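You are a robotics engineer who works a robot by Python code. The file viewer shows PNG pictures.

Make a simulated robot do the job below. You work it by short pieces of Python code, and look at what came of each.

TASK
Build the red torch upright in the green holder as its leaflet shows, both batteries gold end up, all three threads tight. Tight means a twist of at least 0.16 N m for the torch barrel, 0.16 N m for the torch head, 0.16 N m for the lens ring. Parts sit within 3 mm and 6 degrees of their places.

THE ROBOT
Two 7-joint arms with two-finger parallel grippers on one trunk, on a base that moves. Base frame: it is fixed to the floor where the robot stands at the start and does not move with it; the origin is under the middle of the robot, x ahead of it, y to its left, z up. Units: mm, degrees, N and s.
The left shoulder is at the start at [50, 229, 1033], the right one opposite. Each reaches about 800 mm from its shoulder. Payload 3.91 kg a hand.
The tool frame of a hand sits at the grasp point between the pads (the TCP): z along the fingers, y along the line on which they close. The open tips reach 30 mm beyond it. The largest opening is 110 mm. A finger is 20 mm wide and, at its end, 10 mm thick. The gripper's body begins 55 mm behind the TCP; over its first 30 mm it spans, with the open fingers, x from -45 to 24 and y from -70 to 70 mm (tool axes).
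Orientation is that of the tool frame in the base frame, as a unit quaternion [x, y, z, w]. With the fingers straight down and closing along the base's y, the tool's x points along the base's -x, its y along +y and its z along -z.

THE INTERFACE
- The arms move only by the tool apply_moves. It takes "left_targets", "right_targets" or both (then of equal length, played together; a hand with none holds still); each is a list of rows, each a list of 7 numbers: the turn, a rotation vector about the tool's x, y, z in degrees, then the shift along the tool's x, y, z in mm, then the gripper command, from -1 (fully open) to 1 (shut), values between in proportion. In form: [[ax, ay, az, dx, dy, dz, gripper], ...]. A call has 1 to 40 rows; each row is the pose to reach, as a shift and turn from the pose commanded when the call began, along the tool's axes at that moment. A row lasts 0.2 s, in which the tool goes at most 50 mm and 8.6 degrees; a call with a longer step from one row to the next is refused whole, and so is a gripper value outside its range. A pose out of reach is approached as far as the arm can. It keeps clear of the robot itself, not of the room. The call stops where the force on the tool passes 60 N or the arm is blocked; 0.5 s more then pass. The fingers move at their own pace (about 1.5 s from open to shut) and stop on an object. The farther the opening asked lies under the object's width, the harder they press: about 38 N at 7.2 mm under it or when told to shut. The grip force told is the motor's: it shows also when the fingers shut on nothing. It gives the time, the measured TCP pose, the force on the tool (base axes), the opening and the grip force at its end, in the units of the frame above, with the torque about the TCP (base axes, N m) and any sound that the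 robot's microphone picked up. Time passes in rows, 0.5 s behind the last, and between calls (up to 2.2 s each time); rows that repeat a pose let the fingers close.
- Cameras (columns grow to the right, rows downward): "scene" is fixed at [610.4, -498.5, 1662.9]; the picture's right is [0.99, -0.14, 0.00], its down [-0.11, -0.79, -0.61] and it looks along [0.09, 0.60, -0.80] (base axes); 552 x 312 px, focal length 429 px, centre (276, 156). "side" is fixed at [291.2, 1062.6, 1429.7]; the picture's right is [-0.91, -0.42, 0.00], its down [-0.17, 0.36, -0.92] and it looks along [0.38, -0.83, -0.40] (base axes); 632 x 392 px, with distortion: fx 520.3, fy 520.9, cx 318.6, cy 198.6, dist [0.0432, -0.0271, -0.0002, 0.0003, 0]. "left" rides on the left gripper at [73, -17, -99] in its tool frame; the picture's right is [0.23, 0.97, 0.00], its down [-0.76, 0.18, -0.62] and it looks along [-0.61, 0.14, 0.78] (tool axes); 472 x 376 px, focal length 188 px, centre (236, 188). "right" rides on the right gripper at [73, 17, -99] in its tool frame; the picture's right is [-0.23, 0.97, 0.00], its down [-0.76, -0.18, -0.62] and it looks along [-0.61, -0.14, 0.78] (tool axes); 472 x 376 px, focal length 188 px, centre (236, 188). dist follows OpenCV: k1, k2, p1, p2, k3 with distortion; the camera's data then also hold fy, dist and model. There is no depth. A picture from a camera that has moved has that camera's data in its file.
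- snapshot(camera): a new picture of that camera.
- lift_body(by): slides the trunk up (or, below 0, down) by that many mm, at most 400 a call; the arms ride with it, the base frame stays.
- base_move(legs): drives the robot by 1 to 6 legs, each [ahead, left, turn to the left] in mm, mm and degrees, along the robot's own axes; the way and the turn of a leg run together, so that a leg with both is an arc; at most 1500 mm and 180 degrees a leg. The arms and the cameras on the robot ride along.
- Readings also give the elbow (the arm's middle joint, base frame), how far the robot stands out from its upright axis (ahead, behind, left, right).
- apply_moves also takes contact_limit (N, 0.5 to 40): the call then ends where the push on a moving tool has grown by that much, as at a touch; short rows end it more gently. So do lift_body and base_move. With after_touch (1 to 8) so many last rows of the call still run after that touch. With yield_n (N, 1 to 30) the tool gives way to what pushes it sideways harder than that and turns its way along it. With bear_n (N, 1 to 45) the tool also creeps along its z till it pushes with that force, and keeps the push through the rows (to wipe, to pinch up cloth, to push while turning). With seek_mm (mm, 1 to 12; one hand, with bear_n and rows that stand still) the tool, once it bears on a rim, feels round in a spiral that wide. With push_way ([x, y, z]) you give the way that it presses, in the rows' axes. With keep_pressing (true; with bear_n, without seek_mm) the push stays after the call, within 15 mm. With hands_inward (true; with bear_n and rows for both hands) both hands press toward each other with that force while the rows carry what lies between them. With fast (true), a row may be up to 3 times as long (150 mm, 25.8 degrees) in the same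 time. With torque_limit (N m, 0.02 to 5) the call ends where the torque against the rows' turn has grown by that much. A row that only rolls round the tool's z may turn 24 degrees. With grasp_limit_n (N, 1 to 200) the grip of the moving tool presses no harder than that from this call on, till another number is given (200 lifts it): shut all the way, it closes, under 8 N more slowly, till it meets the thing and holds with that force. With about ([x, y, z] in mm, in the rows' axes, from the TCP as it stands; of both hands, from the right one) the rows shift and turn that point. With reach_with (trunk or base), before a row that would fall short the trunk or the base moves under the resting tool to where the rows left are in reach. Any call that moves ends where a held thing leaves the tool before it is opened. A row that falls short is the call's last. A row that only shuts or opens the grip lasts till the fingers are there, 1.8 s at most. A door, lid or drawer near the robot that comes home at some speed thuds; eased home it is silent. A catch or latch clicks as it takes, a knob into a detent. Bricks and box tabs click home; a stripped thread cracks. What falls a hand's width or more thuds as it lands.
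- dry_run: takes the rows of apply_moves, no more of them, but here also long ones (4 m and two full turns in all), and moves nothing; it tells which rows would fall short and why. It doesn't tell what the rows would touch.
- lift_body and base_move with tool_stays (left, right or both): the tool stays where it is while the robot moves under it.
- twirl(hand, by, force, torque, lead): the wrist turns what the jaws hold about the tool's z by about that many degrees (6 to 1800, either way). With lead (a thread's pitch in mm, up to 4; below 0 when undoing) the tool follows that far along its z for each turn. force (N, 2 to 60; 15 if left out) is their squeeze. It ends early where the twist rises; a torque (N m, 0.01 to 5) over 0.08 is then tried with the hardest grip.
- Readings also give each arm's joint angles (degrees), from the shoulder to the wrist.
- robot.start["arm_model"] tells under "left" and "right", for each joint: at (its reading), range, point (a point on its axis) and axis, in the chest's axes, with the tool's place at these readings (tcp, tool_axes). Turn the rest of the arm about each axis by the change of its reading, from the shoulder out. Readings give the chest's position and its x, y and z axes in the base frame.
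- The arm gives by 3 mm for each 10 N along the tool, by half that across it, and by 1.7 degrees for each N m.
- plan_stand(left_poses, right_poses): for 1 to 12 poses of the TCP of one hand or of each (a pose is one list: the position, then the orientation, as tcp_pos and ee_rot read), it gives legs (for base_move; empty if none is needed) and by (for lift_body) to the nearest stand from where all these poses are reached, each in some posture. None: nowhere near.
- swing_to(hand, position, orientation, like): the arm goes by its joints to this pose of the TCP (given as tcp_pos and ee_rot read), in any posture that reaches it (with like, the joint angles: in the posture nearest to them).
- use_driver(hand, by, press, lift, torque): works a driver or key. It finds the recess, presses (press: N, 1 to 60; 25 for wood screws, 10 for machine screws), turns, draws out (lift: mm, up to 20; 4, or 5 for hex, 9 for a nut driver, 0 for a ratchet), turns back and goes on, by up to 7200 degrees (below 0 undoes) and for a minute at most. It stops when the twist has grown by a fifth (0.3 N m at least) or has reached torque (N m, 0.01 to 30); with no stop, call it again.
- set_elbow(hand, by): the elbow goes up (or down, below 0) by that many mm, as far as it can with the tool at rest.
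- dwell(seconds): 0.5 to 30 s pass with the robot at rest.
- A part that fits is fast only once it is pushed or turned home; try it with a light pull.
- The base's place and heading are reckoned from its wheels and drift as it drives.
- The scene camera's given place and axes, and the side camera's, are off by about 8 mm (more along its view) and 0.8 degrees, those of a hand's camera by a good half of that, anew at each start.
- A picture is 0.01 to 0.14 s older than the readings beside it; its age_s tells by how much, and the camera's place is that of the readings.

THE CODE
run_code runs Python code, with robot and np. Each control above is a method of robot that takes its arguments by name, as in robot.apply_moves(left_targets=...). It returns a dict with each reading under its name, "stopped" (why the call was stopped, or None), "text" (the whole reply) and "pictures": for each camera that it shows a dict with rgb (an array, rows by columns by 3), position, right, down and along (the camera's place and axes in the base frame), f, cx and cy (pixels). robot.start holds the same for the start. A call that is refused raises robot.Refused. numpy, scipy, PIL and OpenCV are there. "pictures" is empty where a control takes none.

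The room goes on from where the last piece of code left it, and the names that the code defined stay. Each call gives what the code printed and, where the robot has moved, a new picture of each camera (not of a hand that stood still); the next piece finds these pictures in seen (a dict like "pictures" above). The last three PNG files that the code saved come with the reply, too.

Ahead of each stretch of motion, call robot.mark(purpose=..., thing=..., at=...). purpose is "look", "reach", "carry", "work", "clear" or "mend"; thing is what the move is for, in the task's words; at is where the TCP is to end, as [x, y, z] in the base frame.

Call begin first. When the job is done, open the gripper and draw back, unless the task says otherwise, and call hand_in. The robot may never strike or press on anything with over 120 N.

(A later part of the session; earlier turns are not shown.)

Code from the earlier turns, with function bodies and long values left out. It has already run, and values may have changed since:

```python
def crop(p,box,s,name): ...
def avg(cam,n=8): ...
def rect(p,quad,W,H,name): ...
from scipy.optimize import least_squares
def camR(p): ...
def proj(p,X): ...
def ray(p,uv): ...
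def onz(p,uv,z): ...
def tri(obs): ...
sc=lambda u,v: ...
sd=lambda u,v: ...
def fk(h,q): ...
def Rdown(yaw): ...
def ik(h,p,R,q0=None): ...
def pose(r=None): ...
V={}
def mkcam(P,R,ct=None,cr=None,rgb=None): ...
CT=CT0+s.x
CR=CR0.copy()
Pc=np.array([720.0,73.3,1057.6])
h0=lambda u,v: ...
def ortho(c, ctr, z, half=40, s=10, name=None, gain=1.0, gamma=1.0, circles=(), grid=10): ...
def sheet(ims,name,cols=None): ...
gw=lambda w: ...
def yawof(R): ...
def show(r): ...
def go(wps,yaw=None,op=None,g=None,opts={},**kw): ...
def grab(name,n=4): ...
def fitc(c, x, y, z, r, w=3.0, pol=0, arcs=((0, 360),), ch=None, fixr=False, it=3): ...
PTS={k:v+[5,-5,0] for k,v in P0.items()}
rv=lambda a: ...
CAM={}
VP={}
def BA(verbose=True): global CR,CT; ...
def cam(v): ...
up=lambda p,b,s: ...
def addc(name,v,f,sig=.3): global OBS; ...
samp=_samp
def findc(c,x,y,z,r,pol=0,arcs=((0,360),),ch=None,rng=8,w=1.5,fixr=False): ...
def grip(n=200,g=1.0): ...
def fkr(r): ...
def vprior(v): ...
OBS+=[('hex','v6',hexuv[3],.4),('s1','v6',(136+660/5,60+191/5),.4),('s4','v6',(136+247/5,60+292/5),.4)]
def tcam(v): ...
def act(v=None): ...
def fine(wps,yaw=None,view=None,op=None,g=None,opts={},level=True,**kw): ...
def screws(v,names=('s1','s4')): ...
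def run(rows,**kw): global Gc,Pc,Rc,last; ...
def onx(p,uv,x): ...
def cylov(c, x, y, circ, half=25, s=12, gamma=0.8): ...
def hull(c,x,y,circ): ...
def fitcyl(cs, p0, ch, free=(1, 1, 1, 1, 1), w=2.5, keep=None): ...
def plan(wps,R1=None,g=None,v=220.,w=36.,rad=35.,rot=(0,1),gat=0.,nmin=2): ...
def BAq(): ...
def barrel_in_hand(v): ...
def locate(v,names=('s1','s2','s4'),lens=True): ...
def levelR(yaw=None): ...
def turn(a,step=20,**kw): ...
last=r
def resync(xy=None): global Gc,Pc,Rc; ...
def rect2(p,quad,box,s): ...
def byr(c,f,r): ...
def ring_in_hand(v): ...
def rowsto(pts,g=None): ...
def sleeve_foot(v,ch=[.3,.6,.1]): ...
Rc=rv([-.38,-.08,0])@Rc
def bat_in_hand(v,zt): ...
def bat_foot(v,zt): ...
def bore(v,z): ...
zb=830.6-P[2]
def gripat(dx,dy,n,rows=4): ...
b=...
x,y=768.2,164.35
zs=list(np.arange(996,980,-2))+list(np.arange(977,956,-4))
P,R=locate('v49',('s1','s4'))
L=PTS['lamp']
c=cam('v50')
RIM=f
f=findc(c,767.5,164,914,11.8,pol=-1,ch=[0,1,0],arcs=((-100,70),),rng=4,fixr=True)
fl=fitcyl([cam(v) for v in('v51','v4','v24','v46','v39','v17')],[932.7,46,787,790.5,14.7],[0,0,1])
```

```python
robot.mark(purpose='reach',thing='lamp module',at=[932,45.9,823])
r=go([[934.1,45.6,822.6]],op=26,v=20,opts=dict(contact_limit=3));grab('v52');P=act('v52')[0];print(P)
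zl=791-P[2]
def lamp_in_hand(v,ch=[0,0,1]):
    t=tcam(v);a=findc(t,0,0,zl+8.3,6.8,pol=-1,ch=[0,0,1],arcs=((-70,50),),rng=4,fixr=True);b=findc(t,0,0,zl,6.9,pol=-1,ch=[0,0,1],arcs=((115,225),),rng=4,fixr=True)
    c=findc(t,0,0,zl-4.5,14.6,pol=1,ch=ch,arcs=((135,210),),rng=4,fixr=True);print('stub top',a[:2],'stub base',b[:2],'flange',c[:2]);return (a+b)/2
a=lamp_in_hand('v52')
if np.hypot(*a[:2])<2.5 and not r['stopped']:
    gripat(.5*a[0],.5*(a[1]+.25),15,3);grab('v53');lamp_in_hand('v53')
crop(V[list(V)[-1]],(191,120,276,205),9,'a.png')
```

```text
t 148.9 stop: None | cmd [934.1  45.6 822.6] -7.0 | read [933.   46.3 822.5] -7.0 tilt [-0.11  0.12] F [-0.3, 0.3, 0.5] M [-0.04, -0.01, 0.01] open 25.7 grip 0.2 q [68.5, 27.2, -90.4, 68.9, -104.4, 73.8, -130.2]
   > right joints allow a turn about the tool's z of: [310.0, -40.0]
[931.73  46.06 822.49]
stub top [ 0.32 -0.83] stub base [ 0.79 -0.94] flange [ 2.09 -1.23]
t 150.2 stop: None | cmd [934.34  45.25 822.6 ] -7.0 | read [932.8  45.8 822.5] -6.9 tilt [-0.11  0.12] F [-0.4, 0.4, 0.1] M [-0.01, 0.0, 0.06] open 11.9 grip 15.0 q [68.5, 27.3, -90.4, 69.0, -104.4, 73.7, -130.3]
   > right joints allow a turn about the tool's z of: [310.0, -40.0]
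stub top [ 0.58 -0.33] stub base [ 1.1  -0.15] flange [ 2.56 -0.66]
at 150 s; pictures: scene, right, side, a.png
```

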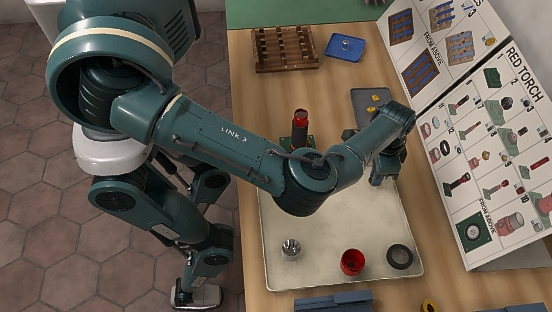

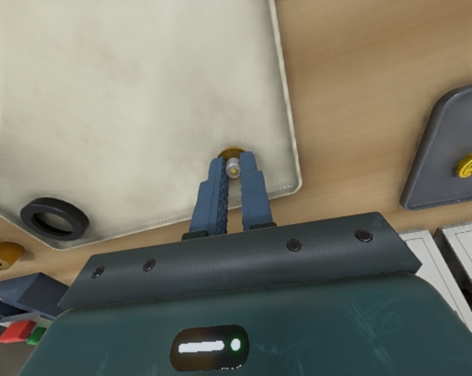

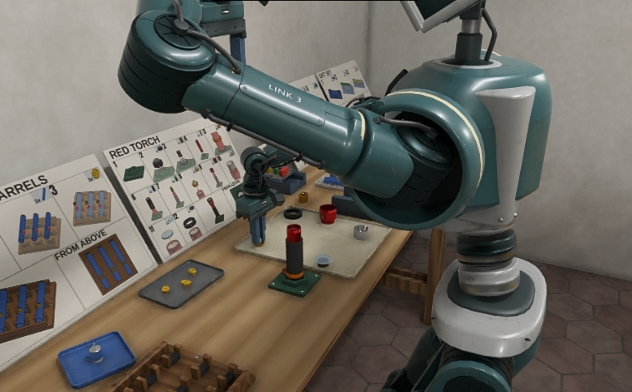

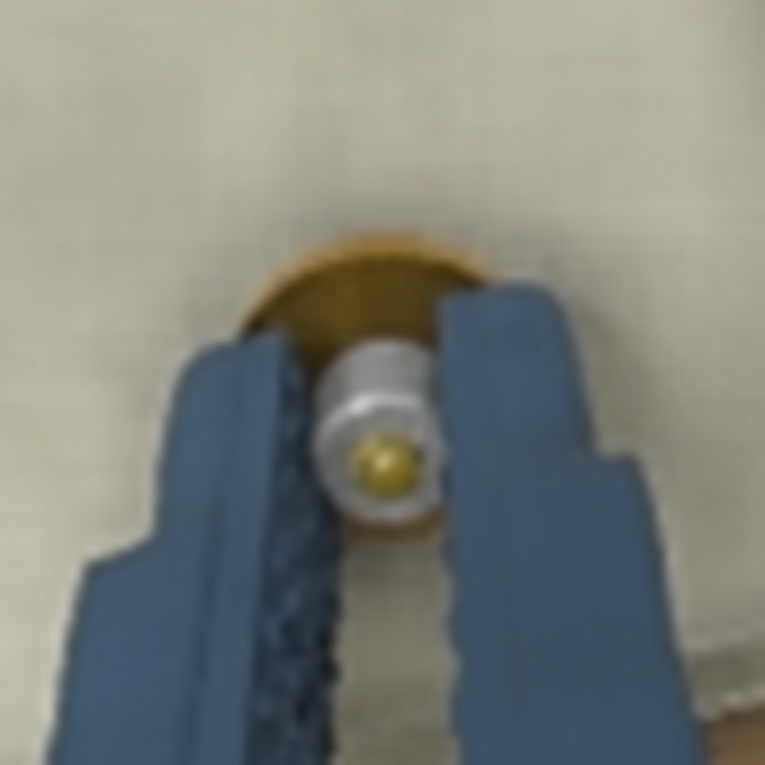

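```python
robot.mark(purpose='carry',thing='lamp module',at=[766.8,164.2,957])
go([[Pc[0],Pc[1],900],[820,128,990],[768.2,164.5,990],[768.2,164.5,971]],rad=35);grab('v54');P,R=locate('v54',('s1','s2','s4'))
a=lamp_in_hand('v54',[0,-1,0]);print('lamp',P+R@Rdown(0).T@[a[0],a[1],-40],'rim',RIM[:2],'bore',bore('v54',922.7-P[2]))
D1=avg('side',4)
sheet([ortho(tcam('v54'),(0,0),922.7-P[2],30,13,gamma=.6,circles=[(a[0],a[1],13.5)]),up(D1,(275,205,315,250),17)],'a.png')
```

```text
t 152.9 stop: None | cmd [768.2 164.5 971. ] -7.0 | read [766.9 164.1 970.4] -6.9 tilt [-0.11  0.12] F [0.3, -0.3, 0.5] M [0.03, 0.0, 0.04] open 11.9 grip 14.7 q [79.6, 26.8, -87.6, 114.2, -99.3, 91.5, -87.0]
   > right joints allow a turn about the tool's z of: [260.0, -80.0]
v54 hand at [766.46 164.5  971.41] E [-1.74  0.    0.41] tilt [-0.09  0.13] res px 0.22
stub top [ 0.69 -0.62] stub base [ 1.08 -0.14] flange [ 0.85 -0.35]
lamp [767.23 164.11 931.41] rim [767.61 163.87] bore [ -0.58  -0.15 -48.71  13.5    0.16   1.  ]
at 153 s; pictures: scene, right, side, a.png
```

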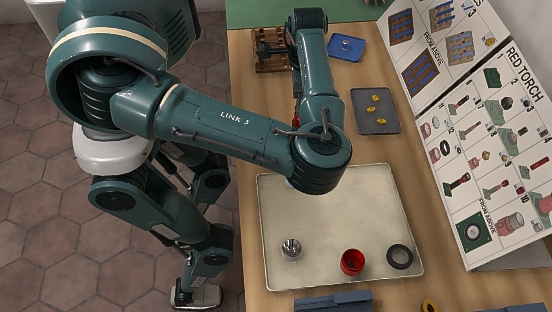

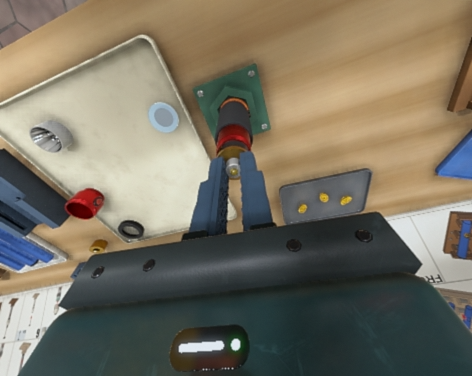

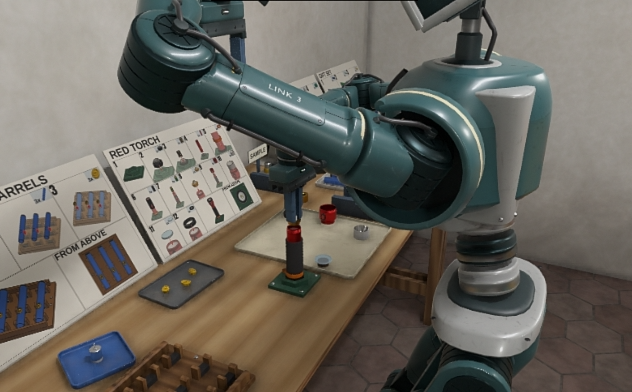

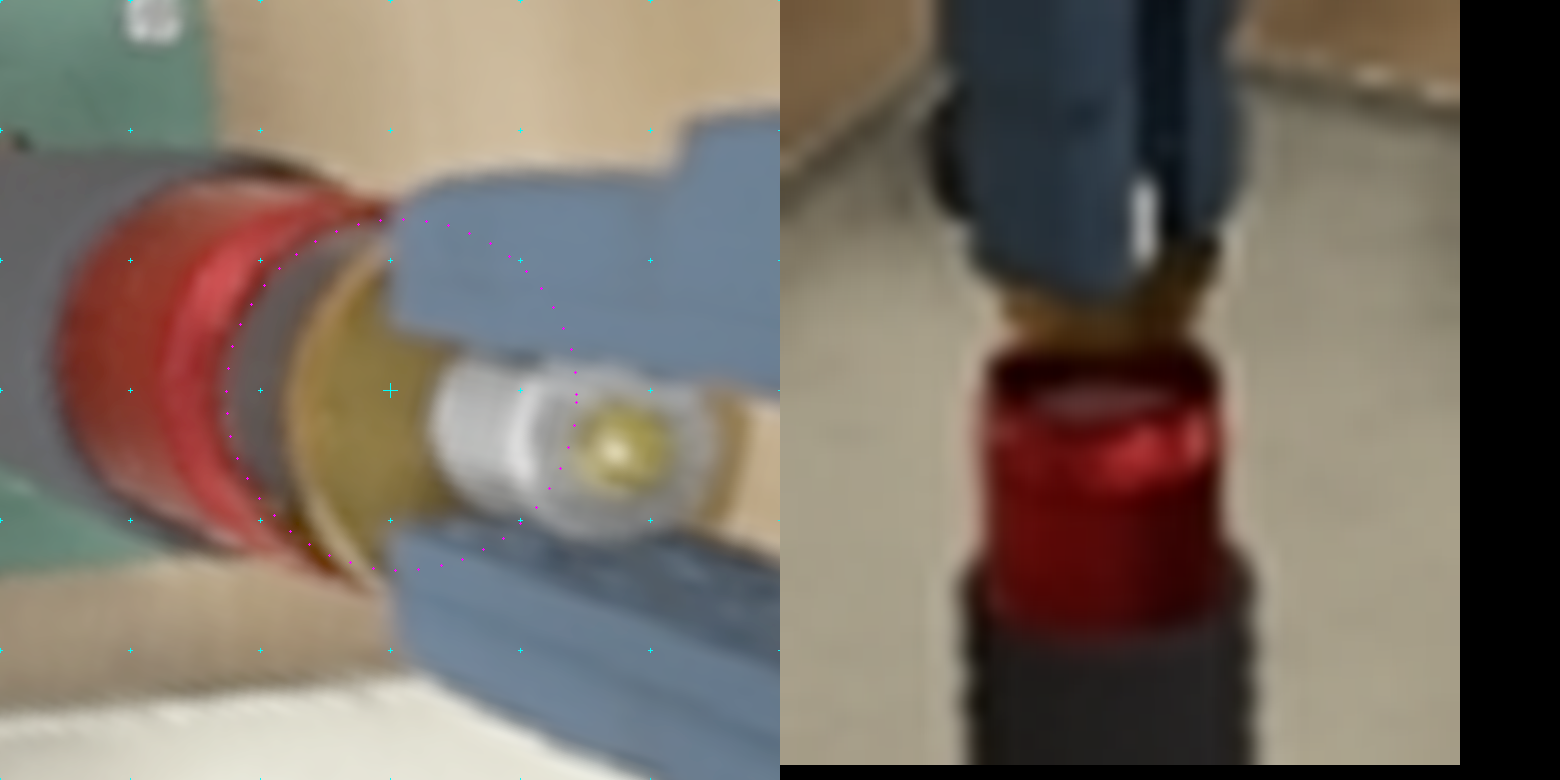

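```python
x,y=768.1,164.6
r=run(rowsto([[x,y,z] for z in list(np.arange(969,964,-2))+list(np.arange(963.5,952,-1.5))]),contact_limit=3);grab('v55');P,R=locate('v55',('s1','s2','s4'))
a=lamp_in_hand('v55',[0,-1,0]);print('lamp',P+R@Rdown(0).T@[a[0],a[1],-40])
D1=avg('side',4)
sheet([up(V['v55'],(191,110,276,195),9),up(D1,(275,205,315,250),17)],'a.png')
```

```text
t 155.4 stop: stopped in row 10 (right hand): the force on the tool changed by as much as was asked; the commanded pose now lies on the row's line, as far along as the tool got | cmd [768.1  164.6  957.12] -7.0 | read [766.2 165.3 957.5] -6.9 tilt [-0.11  0.12] F [0.5, -0.4, 1.1] M [-0.02, 0.01, 0.0] open 11.9 grip 14.6 q [78.3, 26.8, -88.8, 113.5, -101.1, 90.3, -87.4]
   > right joints allow a turn about the tool's z of: [270.0, -80.0]
   > stopped in row 10 (right hand): the force on the tool changed by as much as was asked; the commanded pose now lies on the row's line, as far along as the tool got
v55 hand at [766.64 164.83 957.12] E [-1.46  0.23  0.  ] tilt [-0.06  0.12] res px 0.26
stub top [ 0.67 -0.62] stub base [ 1.07 -0.16] flange [ 0.99 -0.39]
lamp [767.41 164.42 917.12]
at 155 s; pictures: scene, right, side, a.png
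```

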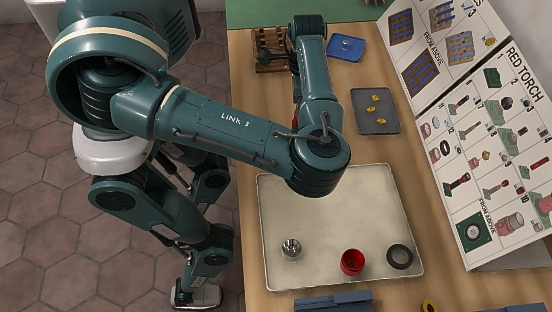

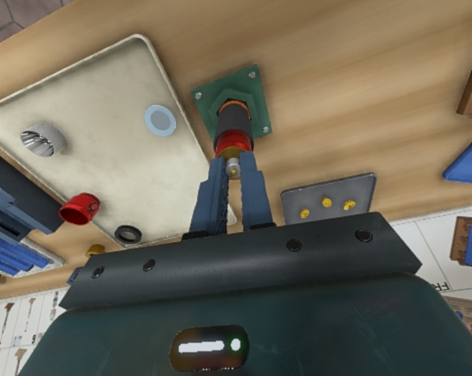

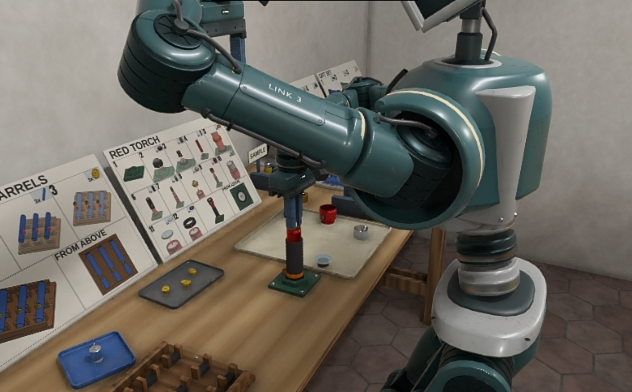

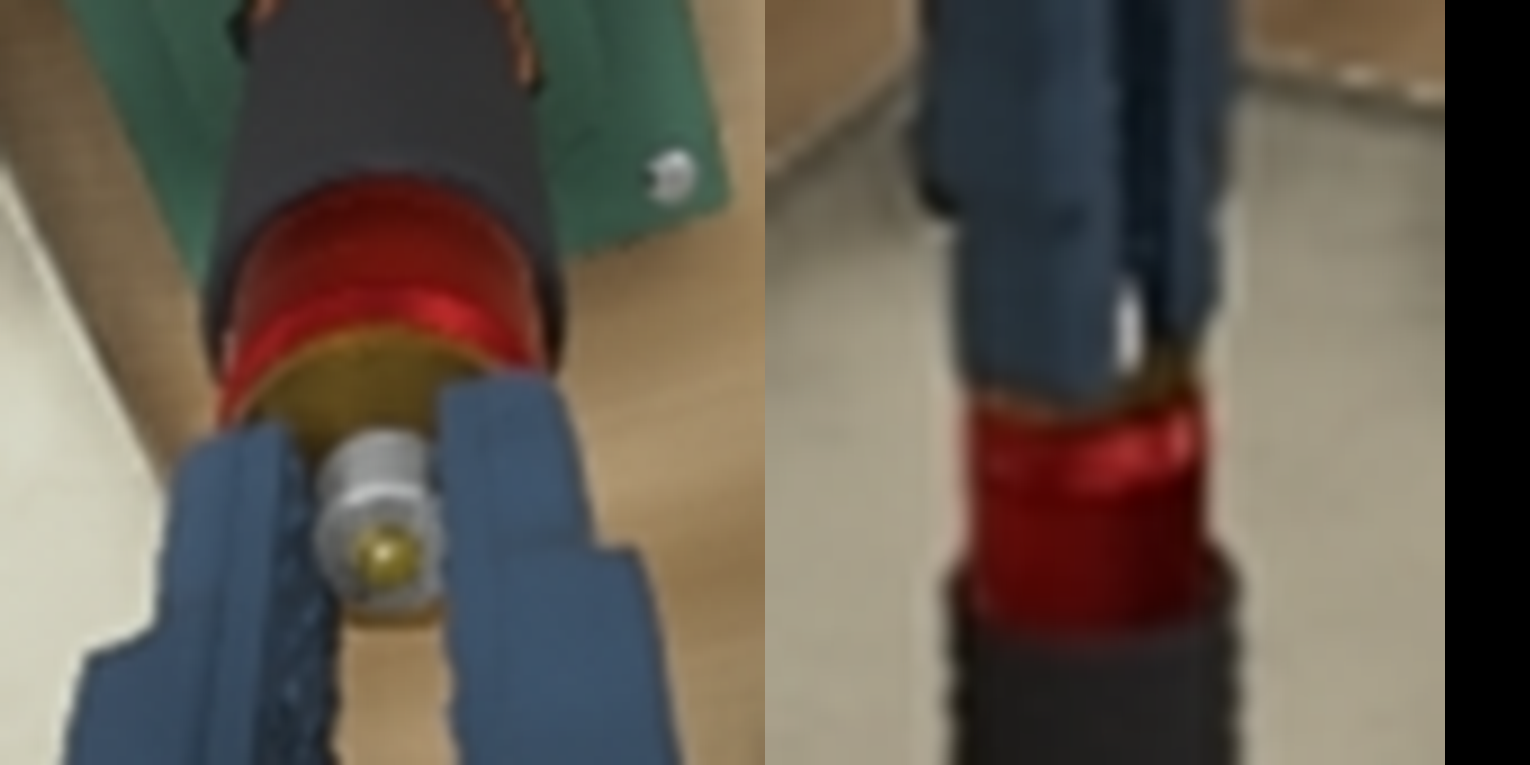

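```python
robot.mark(purpose='clear',thing='lamp module',at=[766.6,164.8,957])
run([[0,0,0,0,0,-.5,gw(40)]]);grab('v56');locate('v56',('s1','s2','s4'))
f=findc(cam('v56'),767.5,164,925.3,14.5,pol=1,ch=[0,0,1],arcs=((-100,70),),rng=3);print('flange',f);FL=f
crop(V['v56'],(191,110,276,195),8,'b.png')
Hd=PTS['head'];print(Hd)
sheet([cylov(cam(v),Hd[0],Hd[1],[(805,.1)],h,int(480/h/2)) for v,h in(('v46',48),('v40',40),('v26',48),('v17',30),('D',15),('S',20))],'a.png',3)
```

```text
t 156.1 stop: None | cmd [768.1  164.6  957.62] -7.0 | read [766.2 165.5 959.1] -6.9 tilt [-0.11  0.12] F [-0.6, -0.6, 0.2] M [0.01, -0.04, 0.01] open 40.0 grip 0.1 q [78.4, 26.8, -88.7, 113.6, -101.0, 90.4, -87.3]
   > right joints allow a turn about the tool's z of: [260.0, -80.0]
v56 hand at [766.67 164.91 958.63] E [-1.43  0.31  1.01] tilt [-0.09  0.12] res px 0.08
flange [767.87 164.21 925.3   14.81   0.07   1.  ]
[ 825.64 -156.86  825.52]
at 156 s; pictures: scene, right, side, b.png, a.png
```

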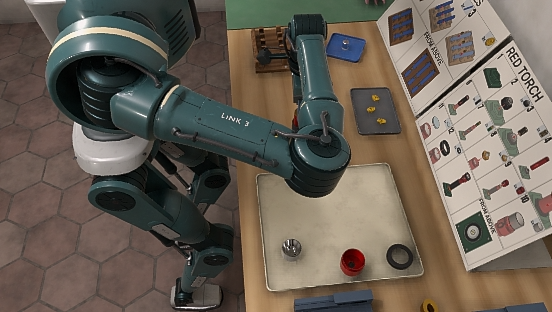

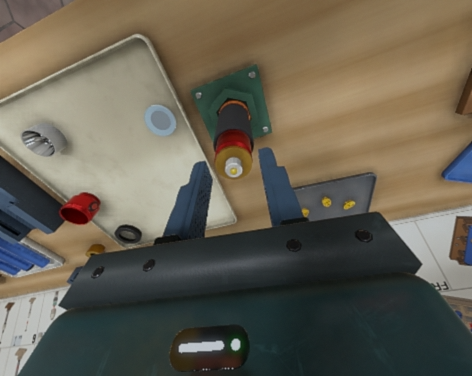

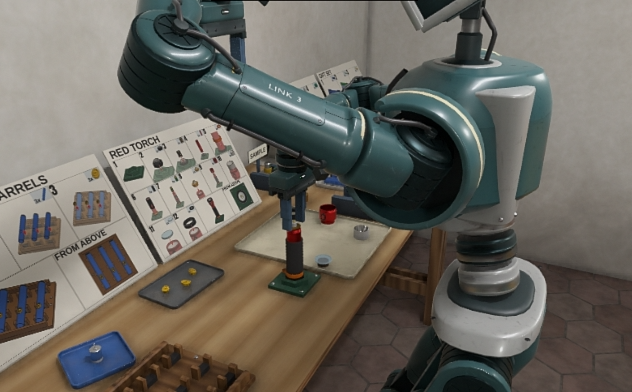

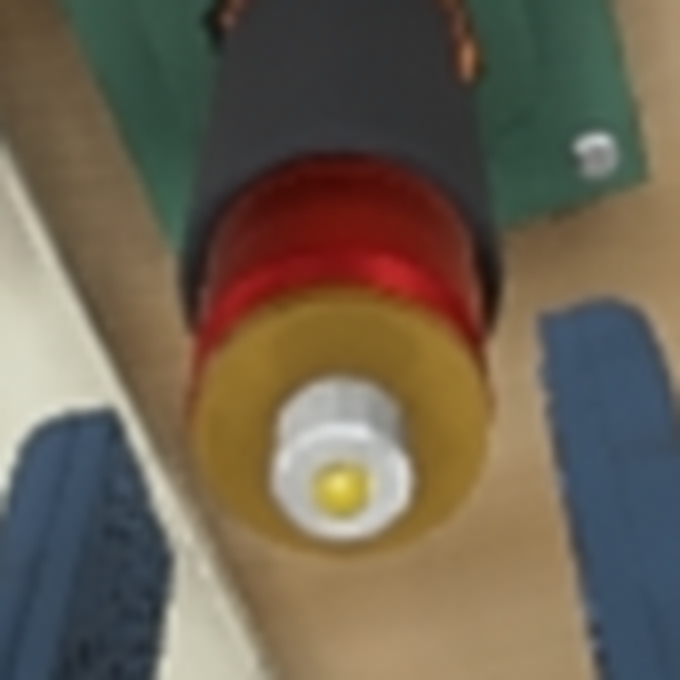

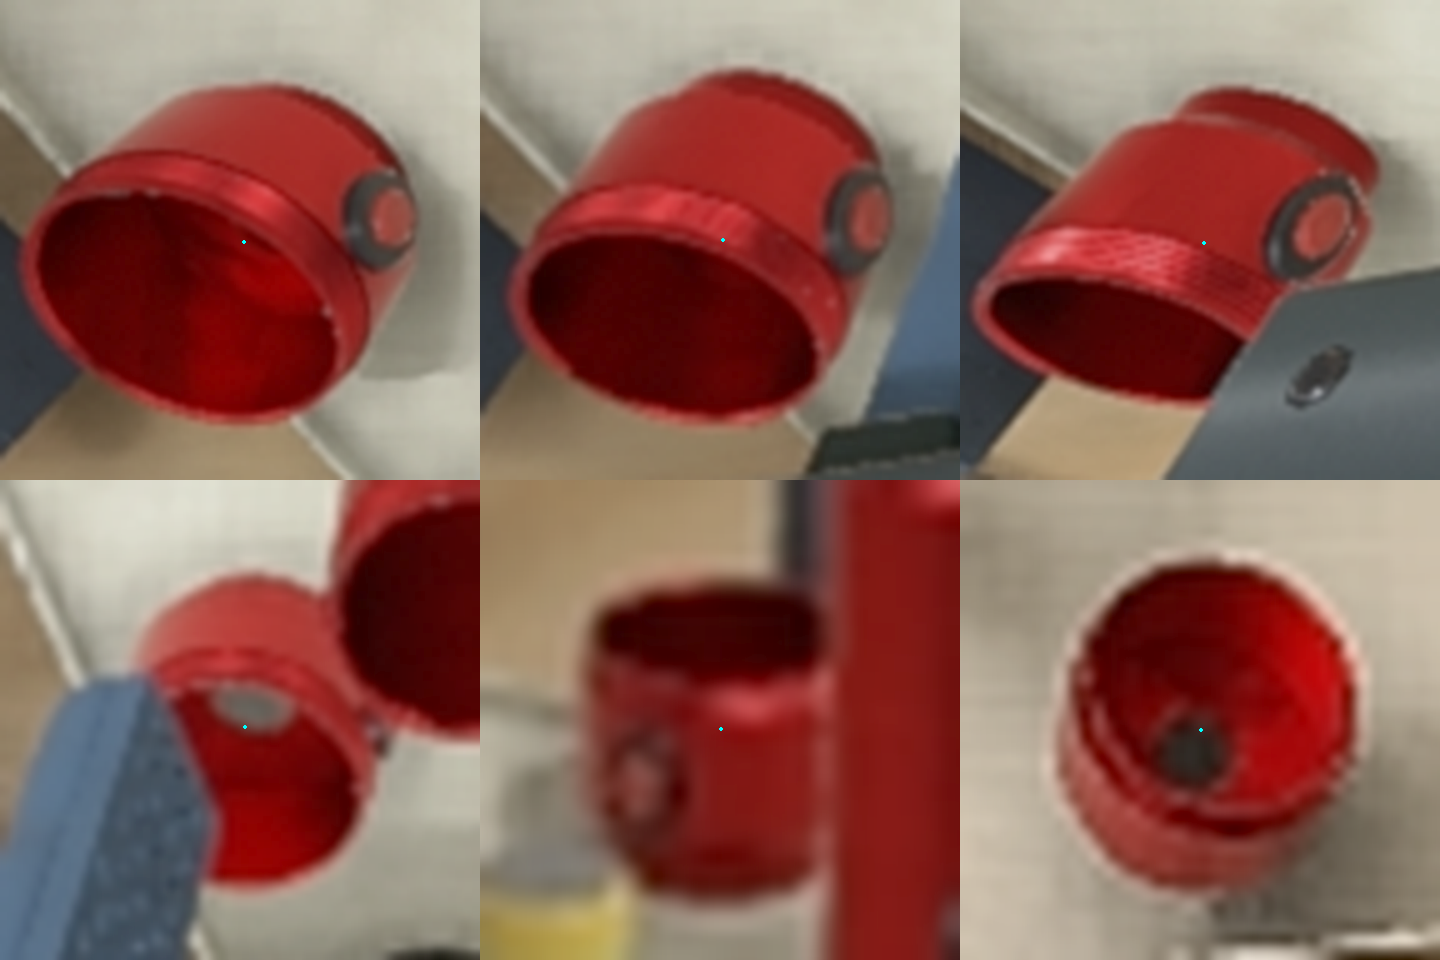

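```python
def uncrop(v,h,u,w):
    q=proj(cam(v),[Hd[0],Hd[1],805])[0];s=int(480/h/2);return (int(q[0]-h)+u/s,int(q[1]-h)+w/s)
Bt=tri([(cam(v),uncrop(v,h,u,w)) for v,h,u,w in(('v46',48,392,216),('v40',40,392,216),('v26',48,365,226),('D',15,155,300))]);print(Bt)
for v in('v46','v40','v45','v39'):
    f=findc(cam(v),*Hd,23,pol=1,ch=[0,1,0],arcs=((-130,20),),rng=4);print(v,f);addc('head',v,f,.4)
    g=findc(cam(v),*Hd,21,pol=1,ch=[1,0,0],rng=4);print('   inner',g)
X=tri([(cam(o[1]),o[2]) for o in OBS if o[0]=='head']);print(X)
d=Bt[0]-X[0];print(np.degrees(np.arctan2(d[1],d[0])),np.hypot(*d[:2]))
OBS=[o for o in OBS if not(o[0]=='head' and o[1][0]=='v')]
```

```text
(array([ 829.75, -129.4 ,  805.94]), [np.float64(0.032599466913087675), np.float64(0.5663628826847316), np.float64(0.21262989874022303), np.float64(0.39410844984866134)])
v46 [ 826.45 -154.75  825.52   22.36    0.16    0.89]
   inner [ 826.39 -155.96  825.52   21.08    0.16    0.94]
v40 [ 825.9  -156.67  825.52   20.95    0.17    0.74]
   inner [ 825.78 -156.53  825.52   20.87    0.2     0.93]
v45 [ 824.67 -153.6   825.52   23.59    0.3     0.89]
   inner [ 826.47 -155.83  825.52   21.39    0.38    0.99]
v39 [ 825.36 -154.62  825.52   21.94    0.28    0.84]
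   inner [ 825.77 -155.5   825.52   20.89    0.2     0.94]
(array([ 825.91, -155.88,  824.88]), [np.float64(0.9299052688965751), np.float64(1.217951694419629), np.float64(0.9359545882022875), np.float64(1.0021589879116233), np.float64(1.5925286938590146), np.float64(0.48601537126957917)])
81.74977798061855 26.760552398051356
at 156 s; pictures: none, as the robot has not moved
```

```python
robot.mark(purpose='reach',thing='torch head',at=[826,-156.2,868])
rows=plan([[Pc[0],Pc[1],985],[815,-80,950],[827.6,-156.2,900],[827.6,-156.2,868]],Rdown(-98),gw(72),rad=25,w=41,rot=(0.03,.93))
print(len(rows),robot.dry_run(right_targets=rows)['text'])
run(rows);grab('v57');P=act('v57')[0];print(P)
g=findc(cam('v57'),826,-156,825.5,21,pol=1,ch=[1,0,0],rng=8);print('inner',g)
print('outer',findc(cam('v57'),g[0],g[1],825.5,23,pol=1,ch=[0,1,0],arcs=((-170,-20),),rng=3))
sheet([ortho(cam('v57'),g[:2],825.5,45,9,gamma=.7,circles=[(g[0],g[1],g[3])])],'a.png')
```

```text
16 every row is in reach
t 159.5 stop: None | cmd [ 827.6 -156.2  868. ] -98.0 | read [ 824.5 -154.8  869.3] -97.7 tilt [-0.24  0.1 ] F [0.3, -0.5, -0.2] M [0.01, -0.02, 0.01] open 72.0 grip 0.0 q [66.8, 66.9, -87.2, 97.6, -101.7, 73.0, -50.9]
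   > right joints allow a turn about the tool's z of: [220.0, -120.0]
[ 825.11 -154.62  869.63]
inner [ 824.53 -158.    825.5    21.92    0.23    0.67]
outer [ 825.12 -157.47  825.5    22.67    0.12    1.  ]
at 160 s; pictures: scene, right, side, a.png
```

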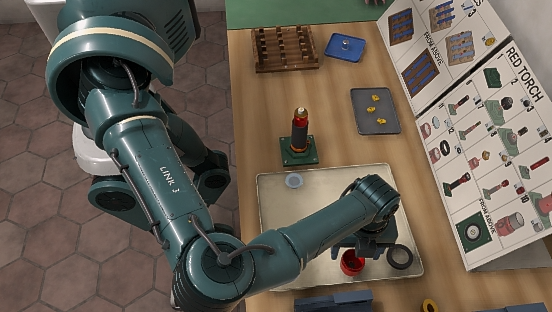

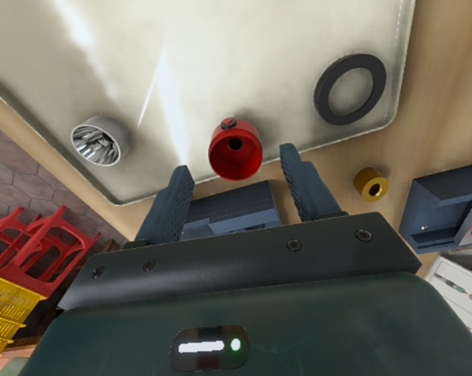

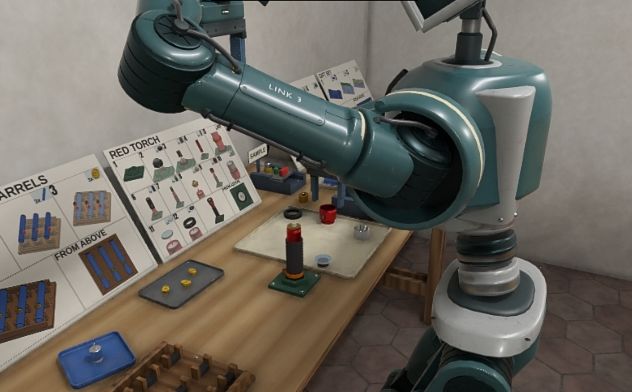

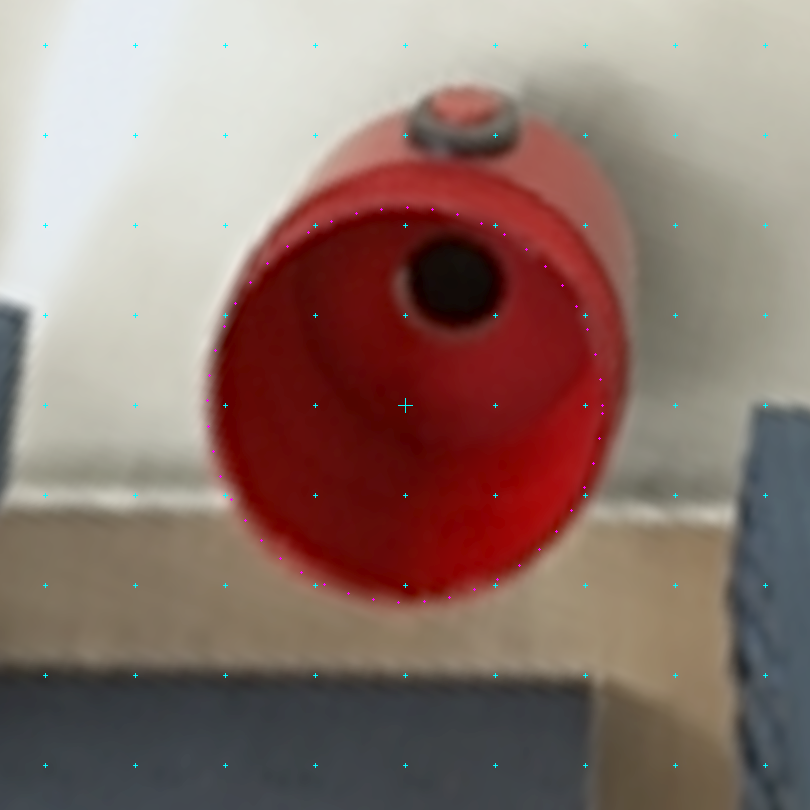

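```python
robot.mark(purpose='reach',thing='torch head',at=[825.5,-156.7,827.5])
r=go([[827.4,-156.9,827.5]],op=64,v=60);grab('v58');P=act('v58')[0];print(P)
def head_rim(v,z): return findc(tcam(v),0,0,z,22.7,pol=-1,ch=[1,-1,0],arcs=((-80,65),),rng=4)
zh=825.5-P[2];a=head_rim('v58',zh);print(a,head_rim('v57',825.5-act('v57')[0][2]))
for v in('v57','v58'): print('hole',findc(tcam(v),0,0,797-act(v)[0][2],7.3,pol=1,ch=[1,-1,0],rng=8))
sheet([ortho(tcam('v58'),(0,0),zh,45,9,gamma=.7,circles=[(a[0],a[1],a[3])])],'a.png')
```

```text
t 161.2 stop: None | cmd [ 827.4 -156.9  827.5] -98.0 | read [ 825.4 -157.2  827.5] -97.7 tilt [-0.25 -0.06] F [-0.7, -0.2, 0.0] M [-0.02, -0.01, 0.0] open 64.1 grip 0.0 q [62.6, 64.2, -88.5, 93.0, -103.7, 67.8, -51.8]
   > right joints allow a turn about the tool's z of: [220.0, -120.0]
[ 825.51 -156.69  827.75]
[ 2.09 -0.61 -2.25 22.37  0.09  1.  ] [  4.22  -0.2  -44.13  21.78   0.08   1.  ]
hole [  2.75   0.37 -72.63   6.8    0.11   0.76]
hole [ -1.42   0.29 -30.75   6.6    0.14   0.61]
at 161 s; pictures: scene, right, side, a.png
```

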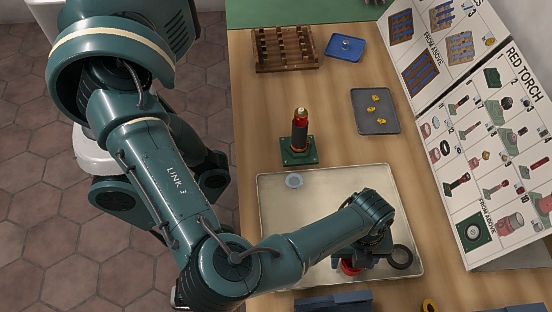

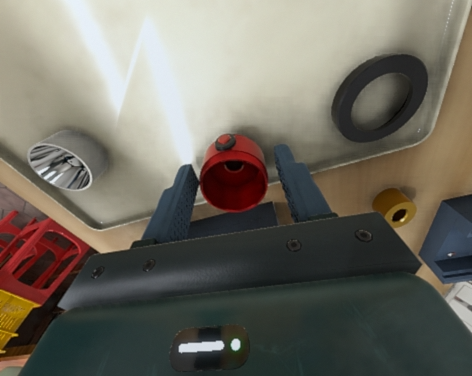

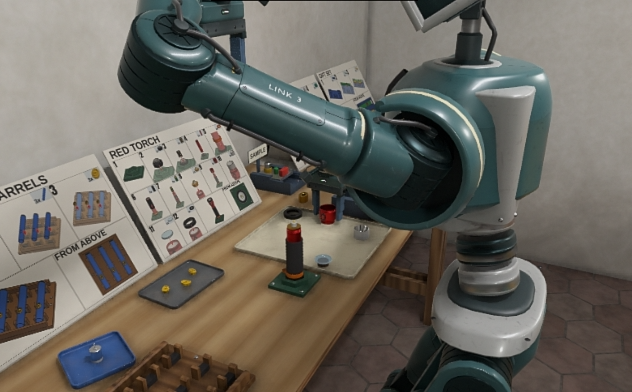

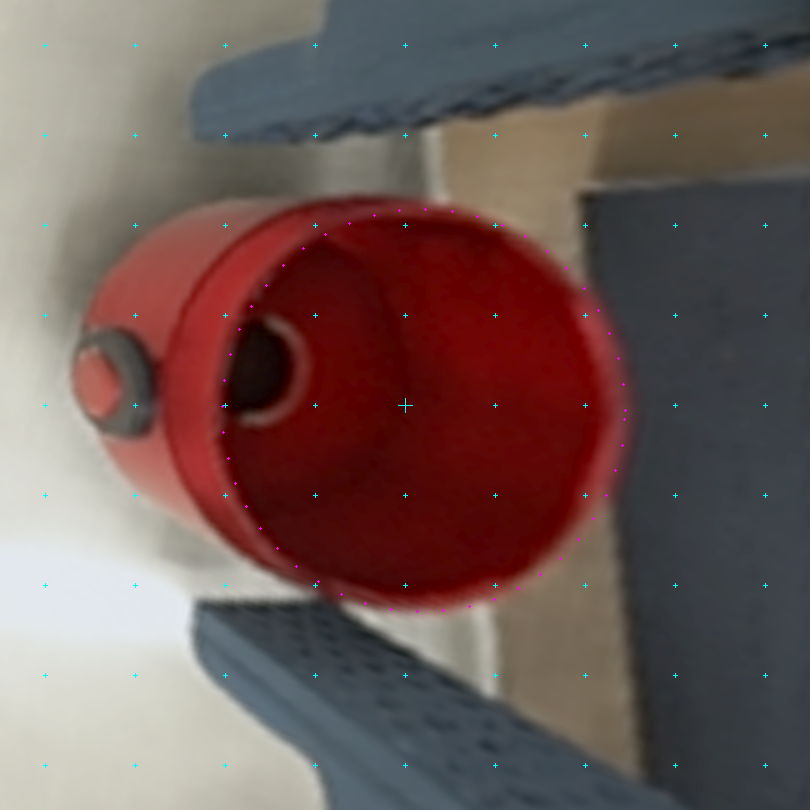

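```python
def azim(c,X): d=np.array(X[:2])-c['position'][:2];return np.degrees(np.arctan2(d[1],d[0]))
def rimfit(c,X,ro,ri,chf,polf,chn,poln,far=70,near=60,rng=4):
    # far outer edge and near inner edge of one flat rim, fitted together
    az=azim(c,X);p=np.array(X[:2],float);E=[]
    for r,arc,ch,pol in((ro,(az-far,az+far),chf,polf),(ri,(az+180-near,az+180+near),chn,poln)):
        f=findc(c,X[0],X[1],X[2],r,pol=pol,ch=ch,arcs=(arc,),rng=rng,fixr=True)
        th=np.radians(np.arange(*arc,3));d=np.linspace(-1.2,1.2,49)
        Q=np.stack([f[0]+np.outer(np.cos(th),r+d),f[1]+np.outer(np.sin(th),r+d),np.full((len(th),49),X[2])],-1)
        g=pol*(np.gradient(samp(c,Q),axis=1)@np.array(ch,float));E.append(Q[np.arange(len(th)),g.argmax(1),:2])
    s=least_squares(lambda p:np.r_[np.linalg.norm(E[0]-p[:2],axis=1)-ro*p[2],np.linalg.norm(E[1]-p[:2],axis=1)-ri*p[2]],[*p,1],loss='cauchy',f_scale=.3)
    return np.array([s.x[0],s.x[1],X[2],ro*s.x[2],np.median(abs(s.fun))])
ims=[]
for v in('v46','v45','v40','v39','v57','v58'):
    c=cam(v);f=rimfit(c,[825.6,-156.6,825.5],23,21.2,[0,1,0],1,[1,0,0],1);print(v,f);addc('head',v,f,.4);ims.append(ortho(c,f[:2],825.5,32,6,gamma=.7,circles=[(f[0],f[1],f[3])]))
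for v in('v57','v58','v51','v52'):
    c=cam(v);az=azim(c,PTS['ring']);f=findc(c,*PTS['ring'],27.1,pol=1,arcs=((az-85,az+85),),rng=4);print(v,'ring',f);addc('ring',v,f,.5)
for v in('v45','v46'): addc('bat2',v,findc(cam(v),853.5,-66,830.6,11.8,pol=1,ch=[.5,.5,-1]))
for v in('v39','v40'): addc('bat1',v,findc(cam(v),808,-46,830.6,11.8,pol=1,ch=[.5,.5,-1]))
sheet(ims,'a.png',3)
keep=(CT.copy(),CR.copy(),dict(PTS),dict(CAM),dict(VP))
BAq();print(PTS['head'],PTS['ring'],VP['v58'][0],Rdown(0)@VP['v58'][1].T@(PTS['head']-VP['v58'][0]),PTS['s1'],PTS['s4'])
```

```text
v46 [ 826.54 -155.12  825.5    22.1     0.23]
v45 [ 826.39 -155.01  825.5    22.31    0.51]
v40 [ 826.6  -155.8   825.5    22.22    0.37]
v39 [ 825.59 -154.79  825.5    21.97    0.25]
v57 [ 825.16 -157.12  825.5    22.91    0.14]
v58 [ 825.37 -156.64  825.5    23.11    0.17]
v57 ring [ 932.39 -150.13  792.6    27.56    0.08    1.  ]
v58 ring [ 932.41 -150.28  792.6    27.48    0.12    1.  ]
v51 ring [ 933.24 -150.76  792.6    26.81    0.12    1.  ]
v52 ring [ 933.48 -150.85  792.6    26.66    0.12    1.  ]
cam [ 3.09  1.22  0.46 -0.4   0.18 -0.06 -1.04 -0.1 ] [0.4  0.34 0.61 0.09 0.13 0.08 0.16 0.5 ] rms 0.5452717130547508
[]
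[ 825.87 -155.94  825.67] [ 932.65 -149.06  793.95] [ 825.97 -156.31  827.7 ] [-0.35 -0.14 -2.03] [732.17 201.23 789.64] [730.61 128.95 788.98]
at 161 s; pictures: a.png
```

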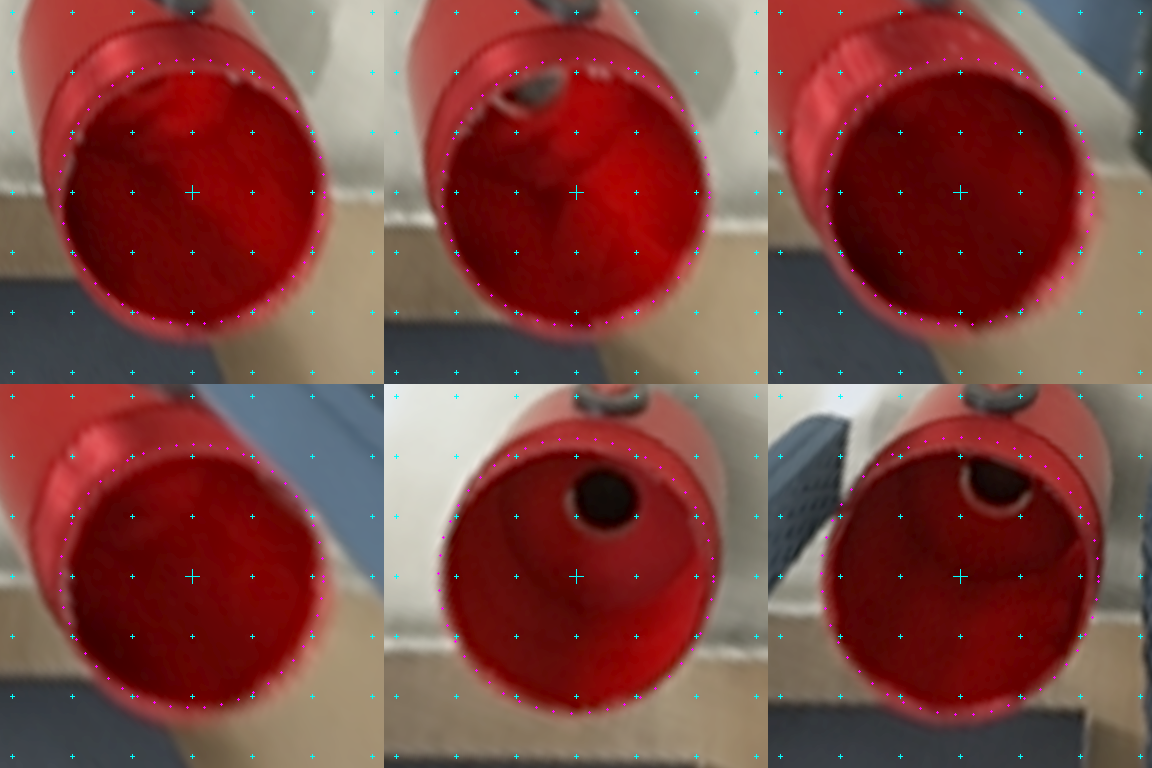

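```python
OBS=[o for o in OBS if not(o[0]=='head' and o[1][0]=='v')]
CT,CR=keep[0].copy(),keep[1].copy();PTS=dict(keep[2]);CAM=dict(keep[3]);VP=dict(keep[4])
def prof(c,z,xs,y=-.4):
    X=np.array([[[x,y+d,z] for d in(-1,0,1)] for x in xs],float);I=samp(c,X).mean(1)
    print(' '.join('%.1f:%d/%d'%(x,i[0],i[1]) for x,i in zip(xs,I)))
t=tcam('v58');prof(t,zh,np.arange(-28,-17,.5));prof(t,zh,np.arange(19,28,.5))
print(rimfit(t,[1,0,zh],23.2,21.2,[1,0,0],-1,[1,0,0],1,far=25))
print(rimfit(t,[1,0,zh],21.2,21.2,[0,1,0],1,[0,1,0],1,far=25))
```

```text
-28.0:51/28 -27.5:71/29 -27.0:84/23 -26.5:92/15 -26.0:101/15 -25.5:109/17 -25.0:113/17 -24.5:115/17 -24.0:118/18 -23.5:121/18 -23.0:124/20 -22.5:126/22 -22.0:124/25 -21.5:112/23 -21.0:94/20 -20.5:70/13 -20.0:44/4 -19.5:27/0 -19.0:19/1 -18.5:18/3 -18.0:21/7 -17.5:26/13
19.0:69/1 19.5:69/1 20.0:69/0 20.5:70/0 21.0:72/0 21.5:77/2 22.0:82/7 22.5:87/12 23.0:91/19 23.5:91/25 24.0:85/29 24.5:72/30 25.0:57/27 25.5:44/26 26.0:35/26 26.5:31/28 27.0:30/30 27.5:29/31
[ 0.73 -0.29 -2.25 23.94  0.18]
[ 0.54 -0.29 -2.25 21.73  0.25]
at 161 s; pictures: none, as the robot has not moved
```

```python
gripat(.5,0,20,3);grab('v59')
def head_in_hand(v):
    f=rimfit(tcam(v),[.5,0,zh],21.6,21.6,[0,1,0],1,[0,1,0],1,far=25,rng=2);g=findc(tcam(v),.5,0,zh,21.5,pol=1,ch=[1,0,0],arcs=((110,230),),rng=3,fixr=True);print('head',f,g);return g
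head_in_hand('v59')
if 45<last['right_opening']<53:
    robot.mark(purpose='carry',thing='torch head',at=[767.3,164.3,967])
    go([[Pc[0],Pc[1],900],[780,85,1008],[768.8,164.4,1008],[768.8,164.4,988]],yaw=-3,rad=35,w=41,rot=(.05,.92));grab('v60');P,R=locate('v60',('s1','s4'))
    a=head_in_hand('v60');print('foot',P+R@Rdown(0).T@[a[0],a[1],-45.4],FL[:2])
    D1=avg('side',4)
    sheet([up(V['v60'],(176,70,296,220),5),up(D1,(265,190,325,260),11)],'a.png')
```

```text
t 162.8 stop: None | cmd [ 827.33 -157.4   827.5 ] -98.0 | read [ 825.3 -157.1  827.4] -97.7 tilt [-0.25 -0.06] F [0.2, -0.4, -0.2] M [-0.02, -0.02, -0.03] open 48.2 grip 18.5 q [62.6, 64.2, -88.5, 93.1, -103.7, 67.7, -51.8]
   > right joints allow a turn about the tool's z of: [220.0, -120.0]
head [ 0.63 -0.26 -2.25 21.83  0.23] [ 0.3  -0.19 -2.25 21.5   0.18  0.97]
t 166.4 stop: None | cmd [768.8 164.4 988. ] -3.0 | read [767.4 165.4 988.4] -3.0 tilt [-0.34  0.24] F [-0.1, -0.2, -0.7] M [0.0, -0.02, 0.02] open 48.2 grip 18.1 q [80.8, 26.7, -85.2, 114.2, -96.9, 93.8, -91.0]
   > right joints allow a turn about the tool's z of: [260.0, -80.0]
v60 hand at [767.41 165.05 989.57] E [-1.39  0.65  1.57] tilt [-0.33  0.19] res px 0.26
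head [ 0.88  1.3  -2.25 22.97  0.25] [-0.05 -0.38 -2.25 21.5   0.26  0.9 ]
foot [767.08 164.83 944.17] [767.87 164.21]
at 166 s; pictures: scene, right, side, a.png
```

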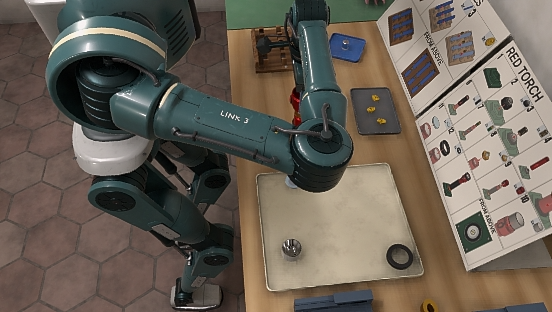

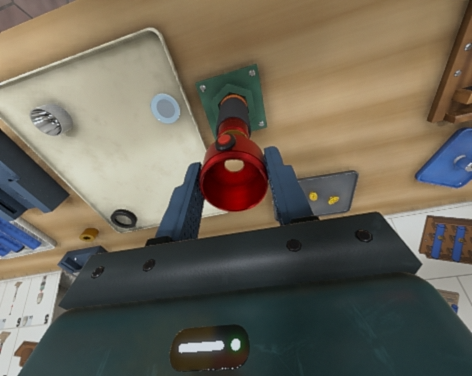

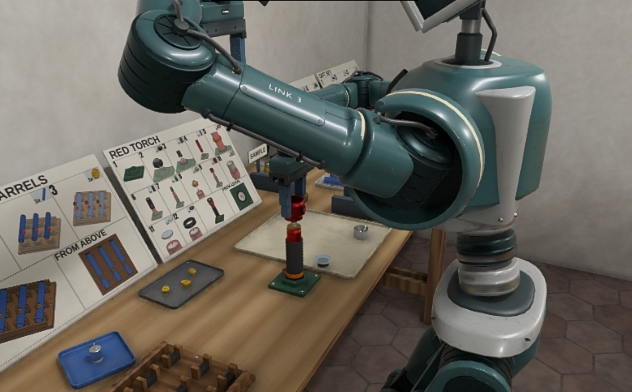

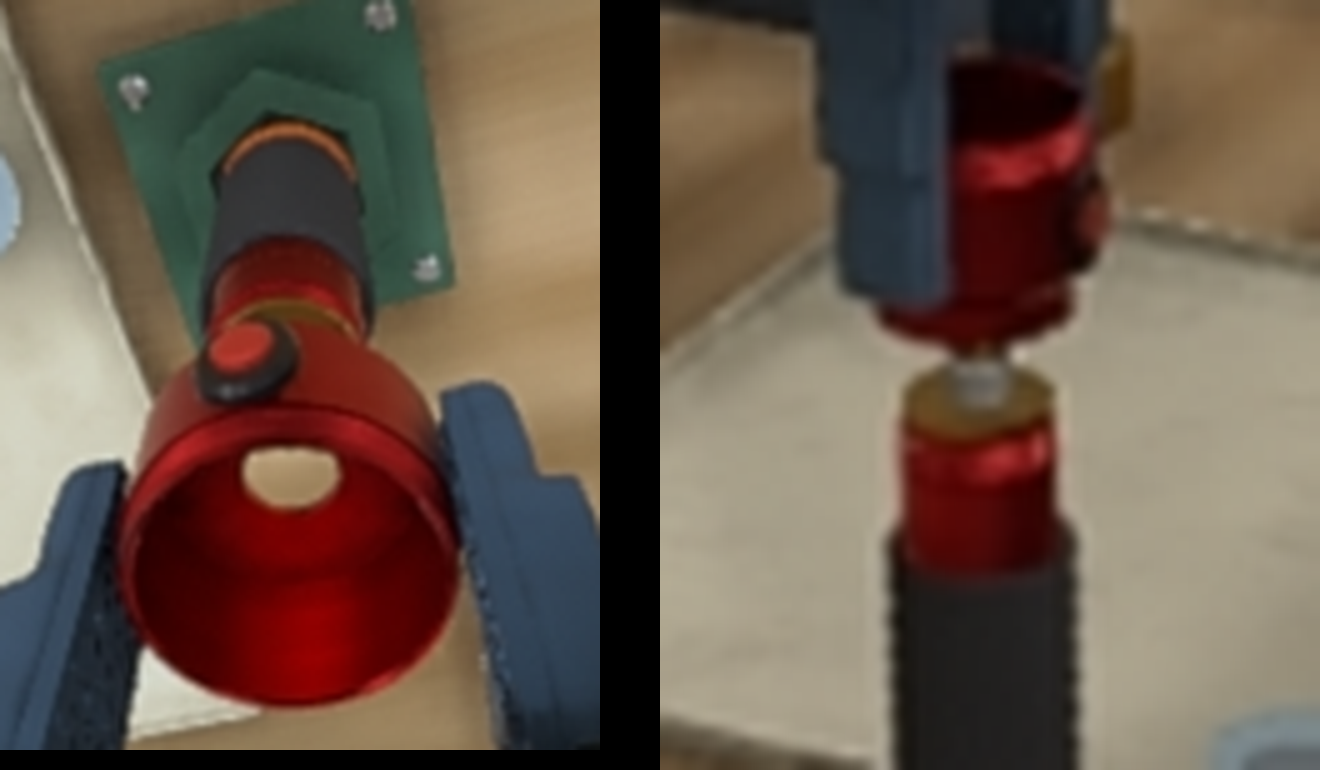

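```python
x,y=768.9,164.3
r=run(rowsto([[x,y,z] for z in [985,981,977,974]+list(np.arange(972,958,-1.5))]),contact_limit=3.5);grab('v61');P,R=locate('v61',('s1','s4'))
a=head_in_hand('v61');print('foot',P+R@Rdown(0).T@[.4,-.25,-45.4])
D1=avg('side',4)
sheet([up(V['v61'],(176,70,296,220),5),up(D1,(265,190,325,260),11)],'a.png')
```

```text
t 169.5 stop: stopped in row 13 (right hand): the force on the tool changed by as much as was asked; the commanded pose now lies on the row's line, as far along as the tool got | cmd [768.9  164.3  964.48] -3.0 | read [766.8 164.5 964.6] -3.1 tilt [-0.34  0.01] F [0.1, -0.9, 0.0] M [-0.1, 0.0, 0.0] open 48.2 grip 18.2 q [78.4, 26.7, -87.4, 113.5, -100.2, 91.7, -91.5]
   > right joints allow a turn about the tool's z of: [270.0, -80.0]
   > stopped in row 13 (right hand): the force on the tool changed by as much as was asked; the commanded pose now lies on the row's line, as far along as the tool got
v61 hand at [767.59 164.83 964.79] E [-1.31  0.53  0.31] tilt [-0.31  0.04] res px 0.33
head [ 0.32  0.14 -2.25 23.28  0.2 ] [-0.3  -0.33 -2.25 21.5   0.16  0.83]
foot [767.73 164.59 919.39]
at 169 s; pictures: scene, right, side, a.png
```

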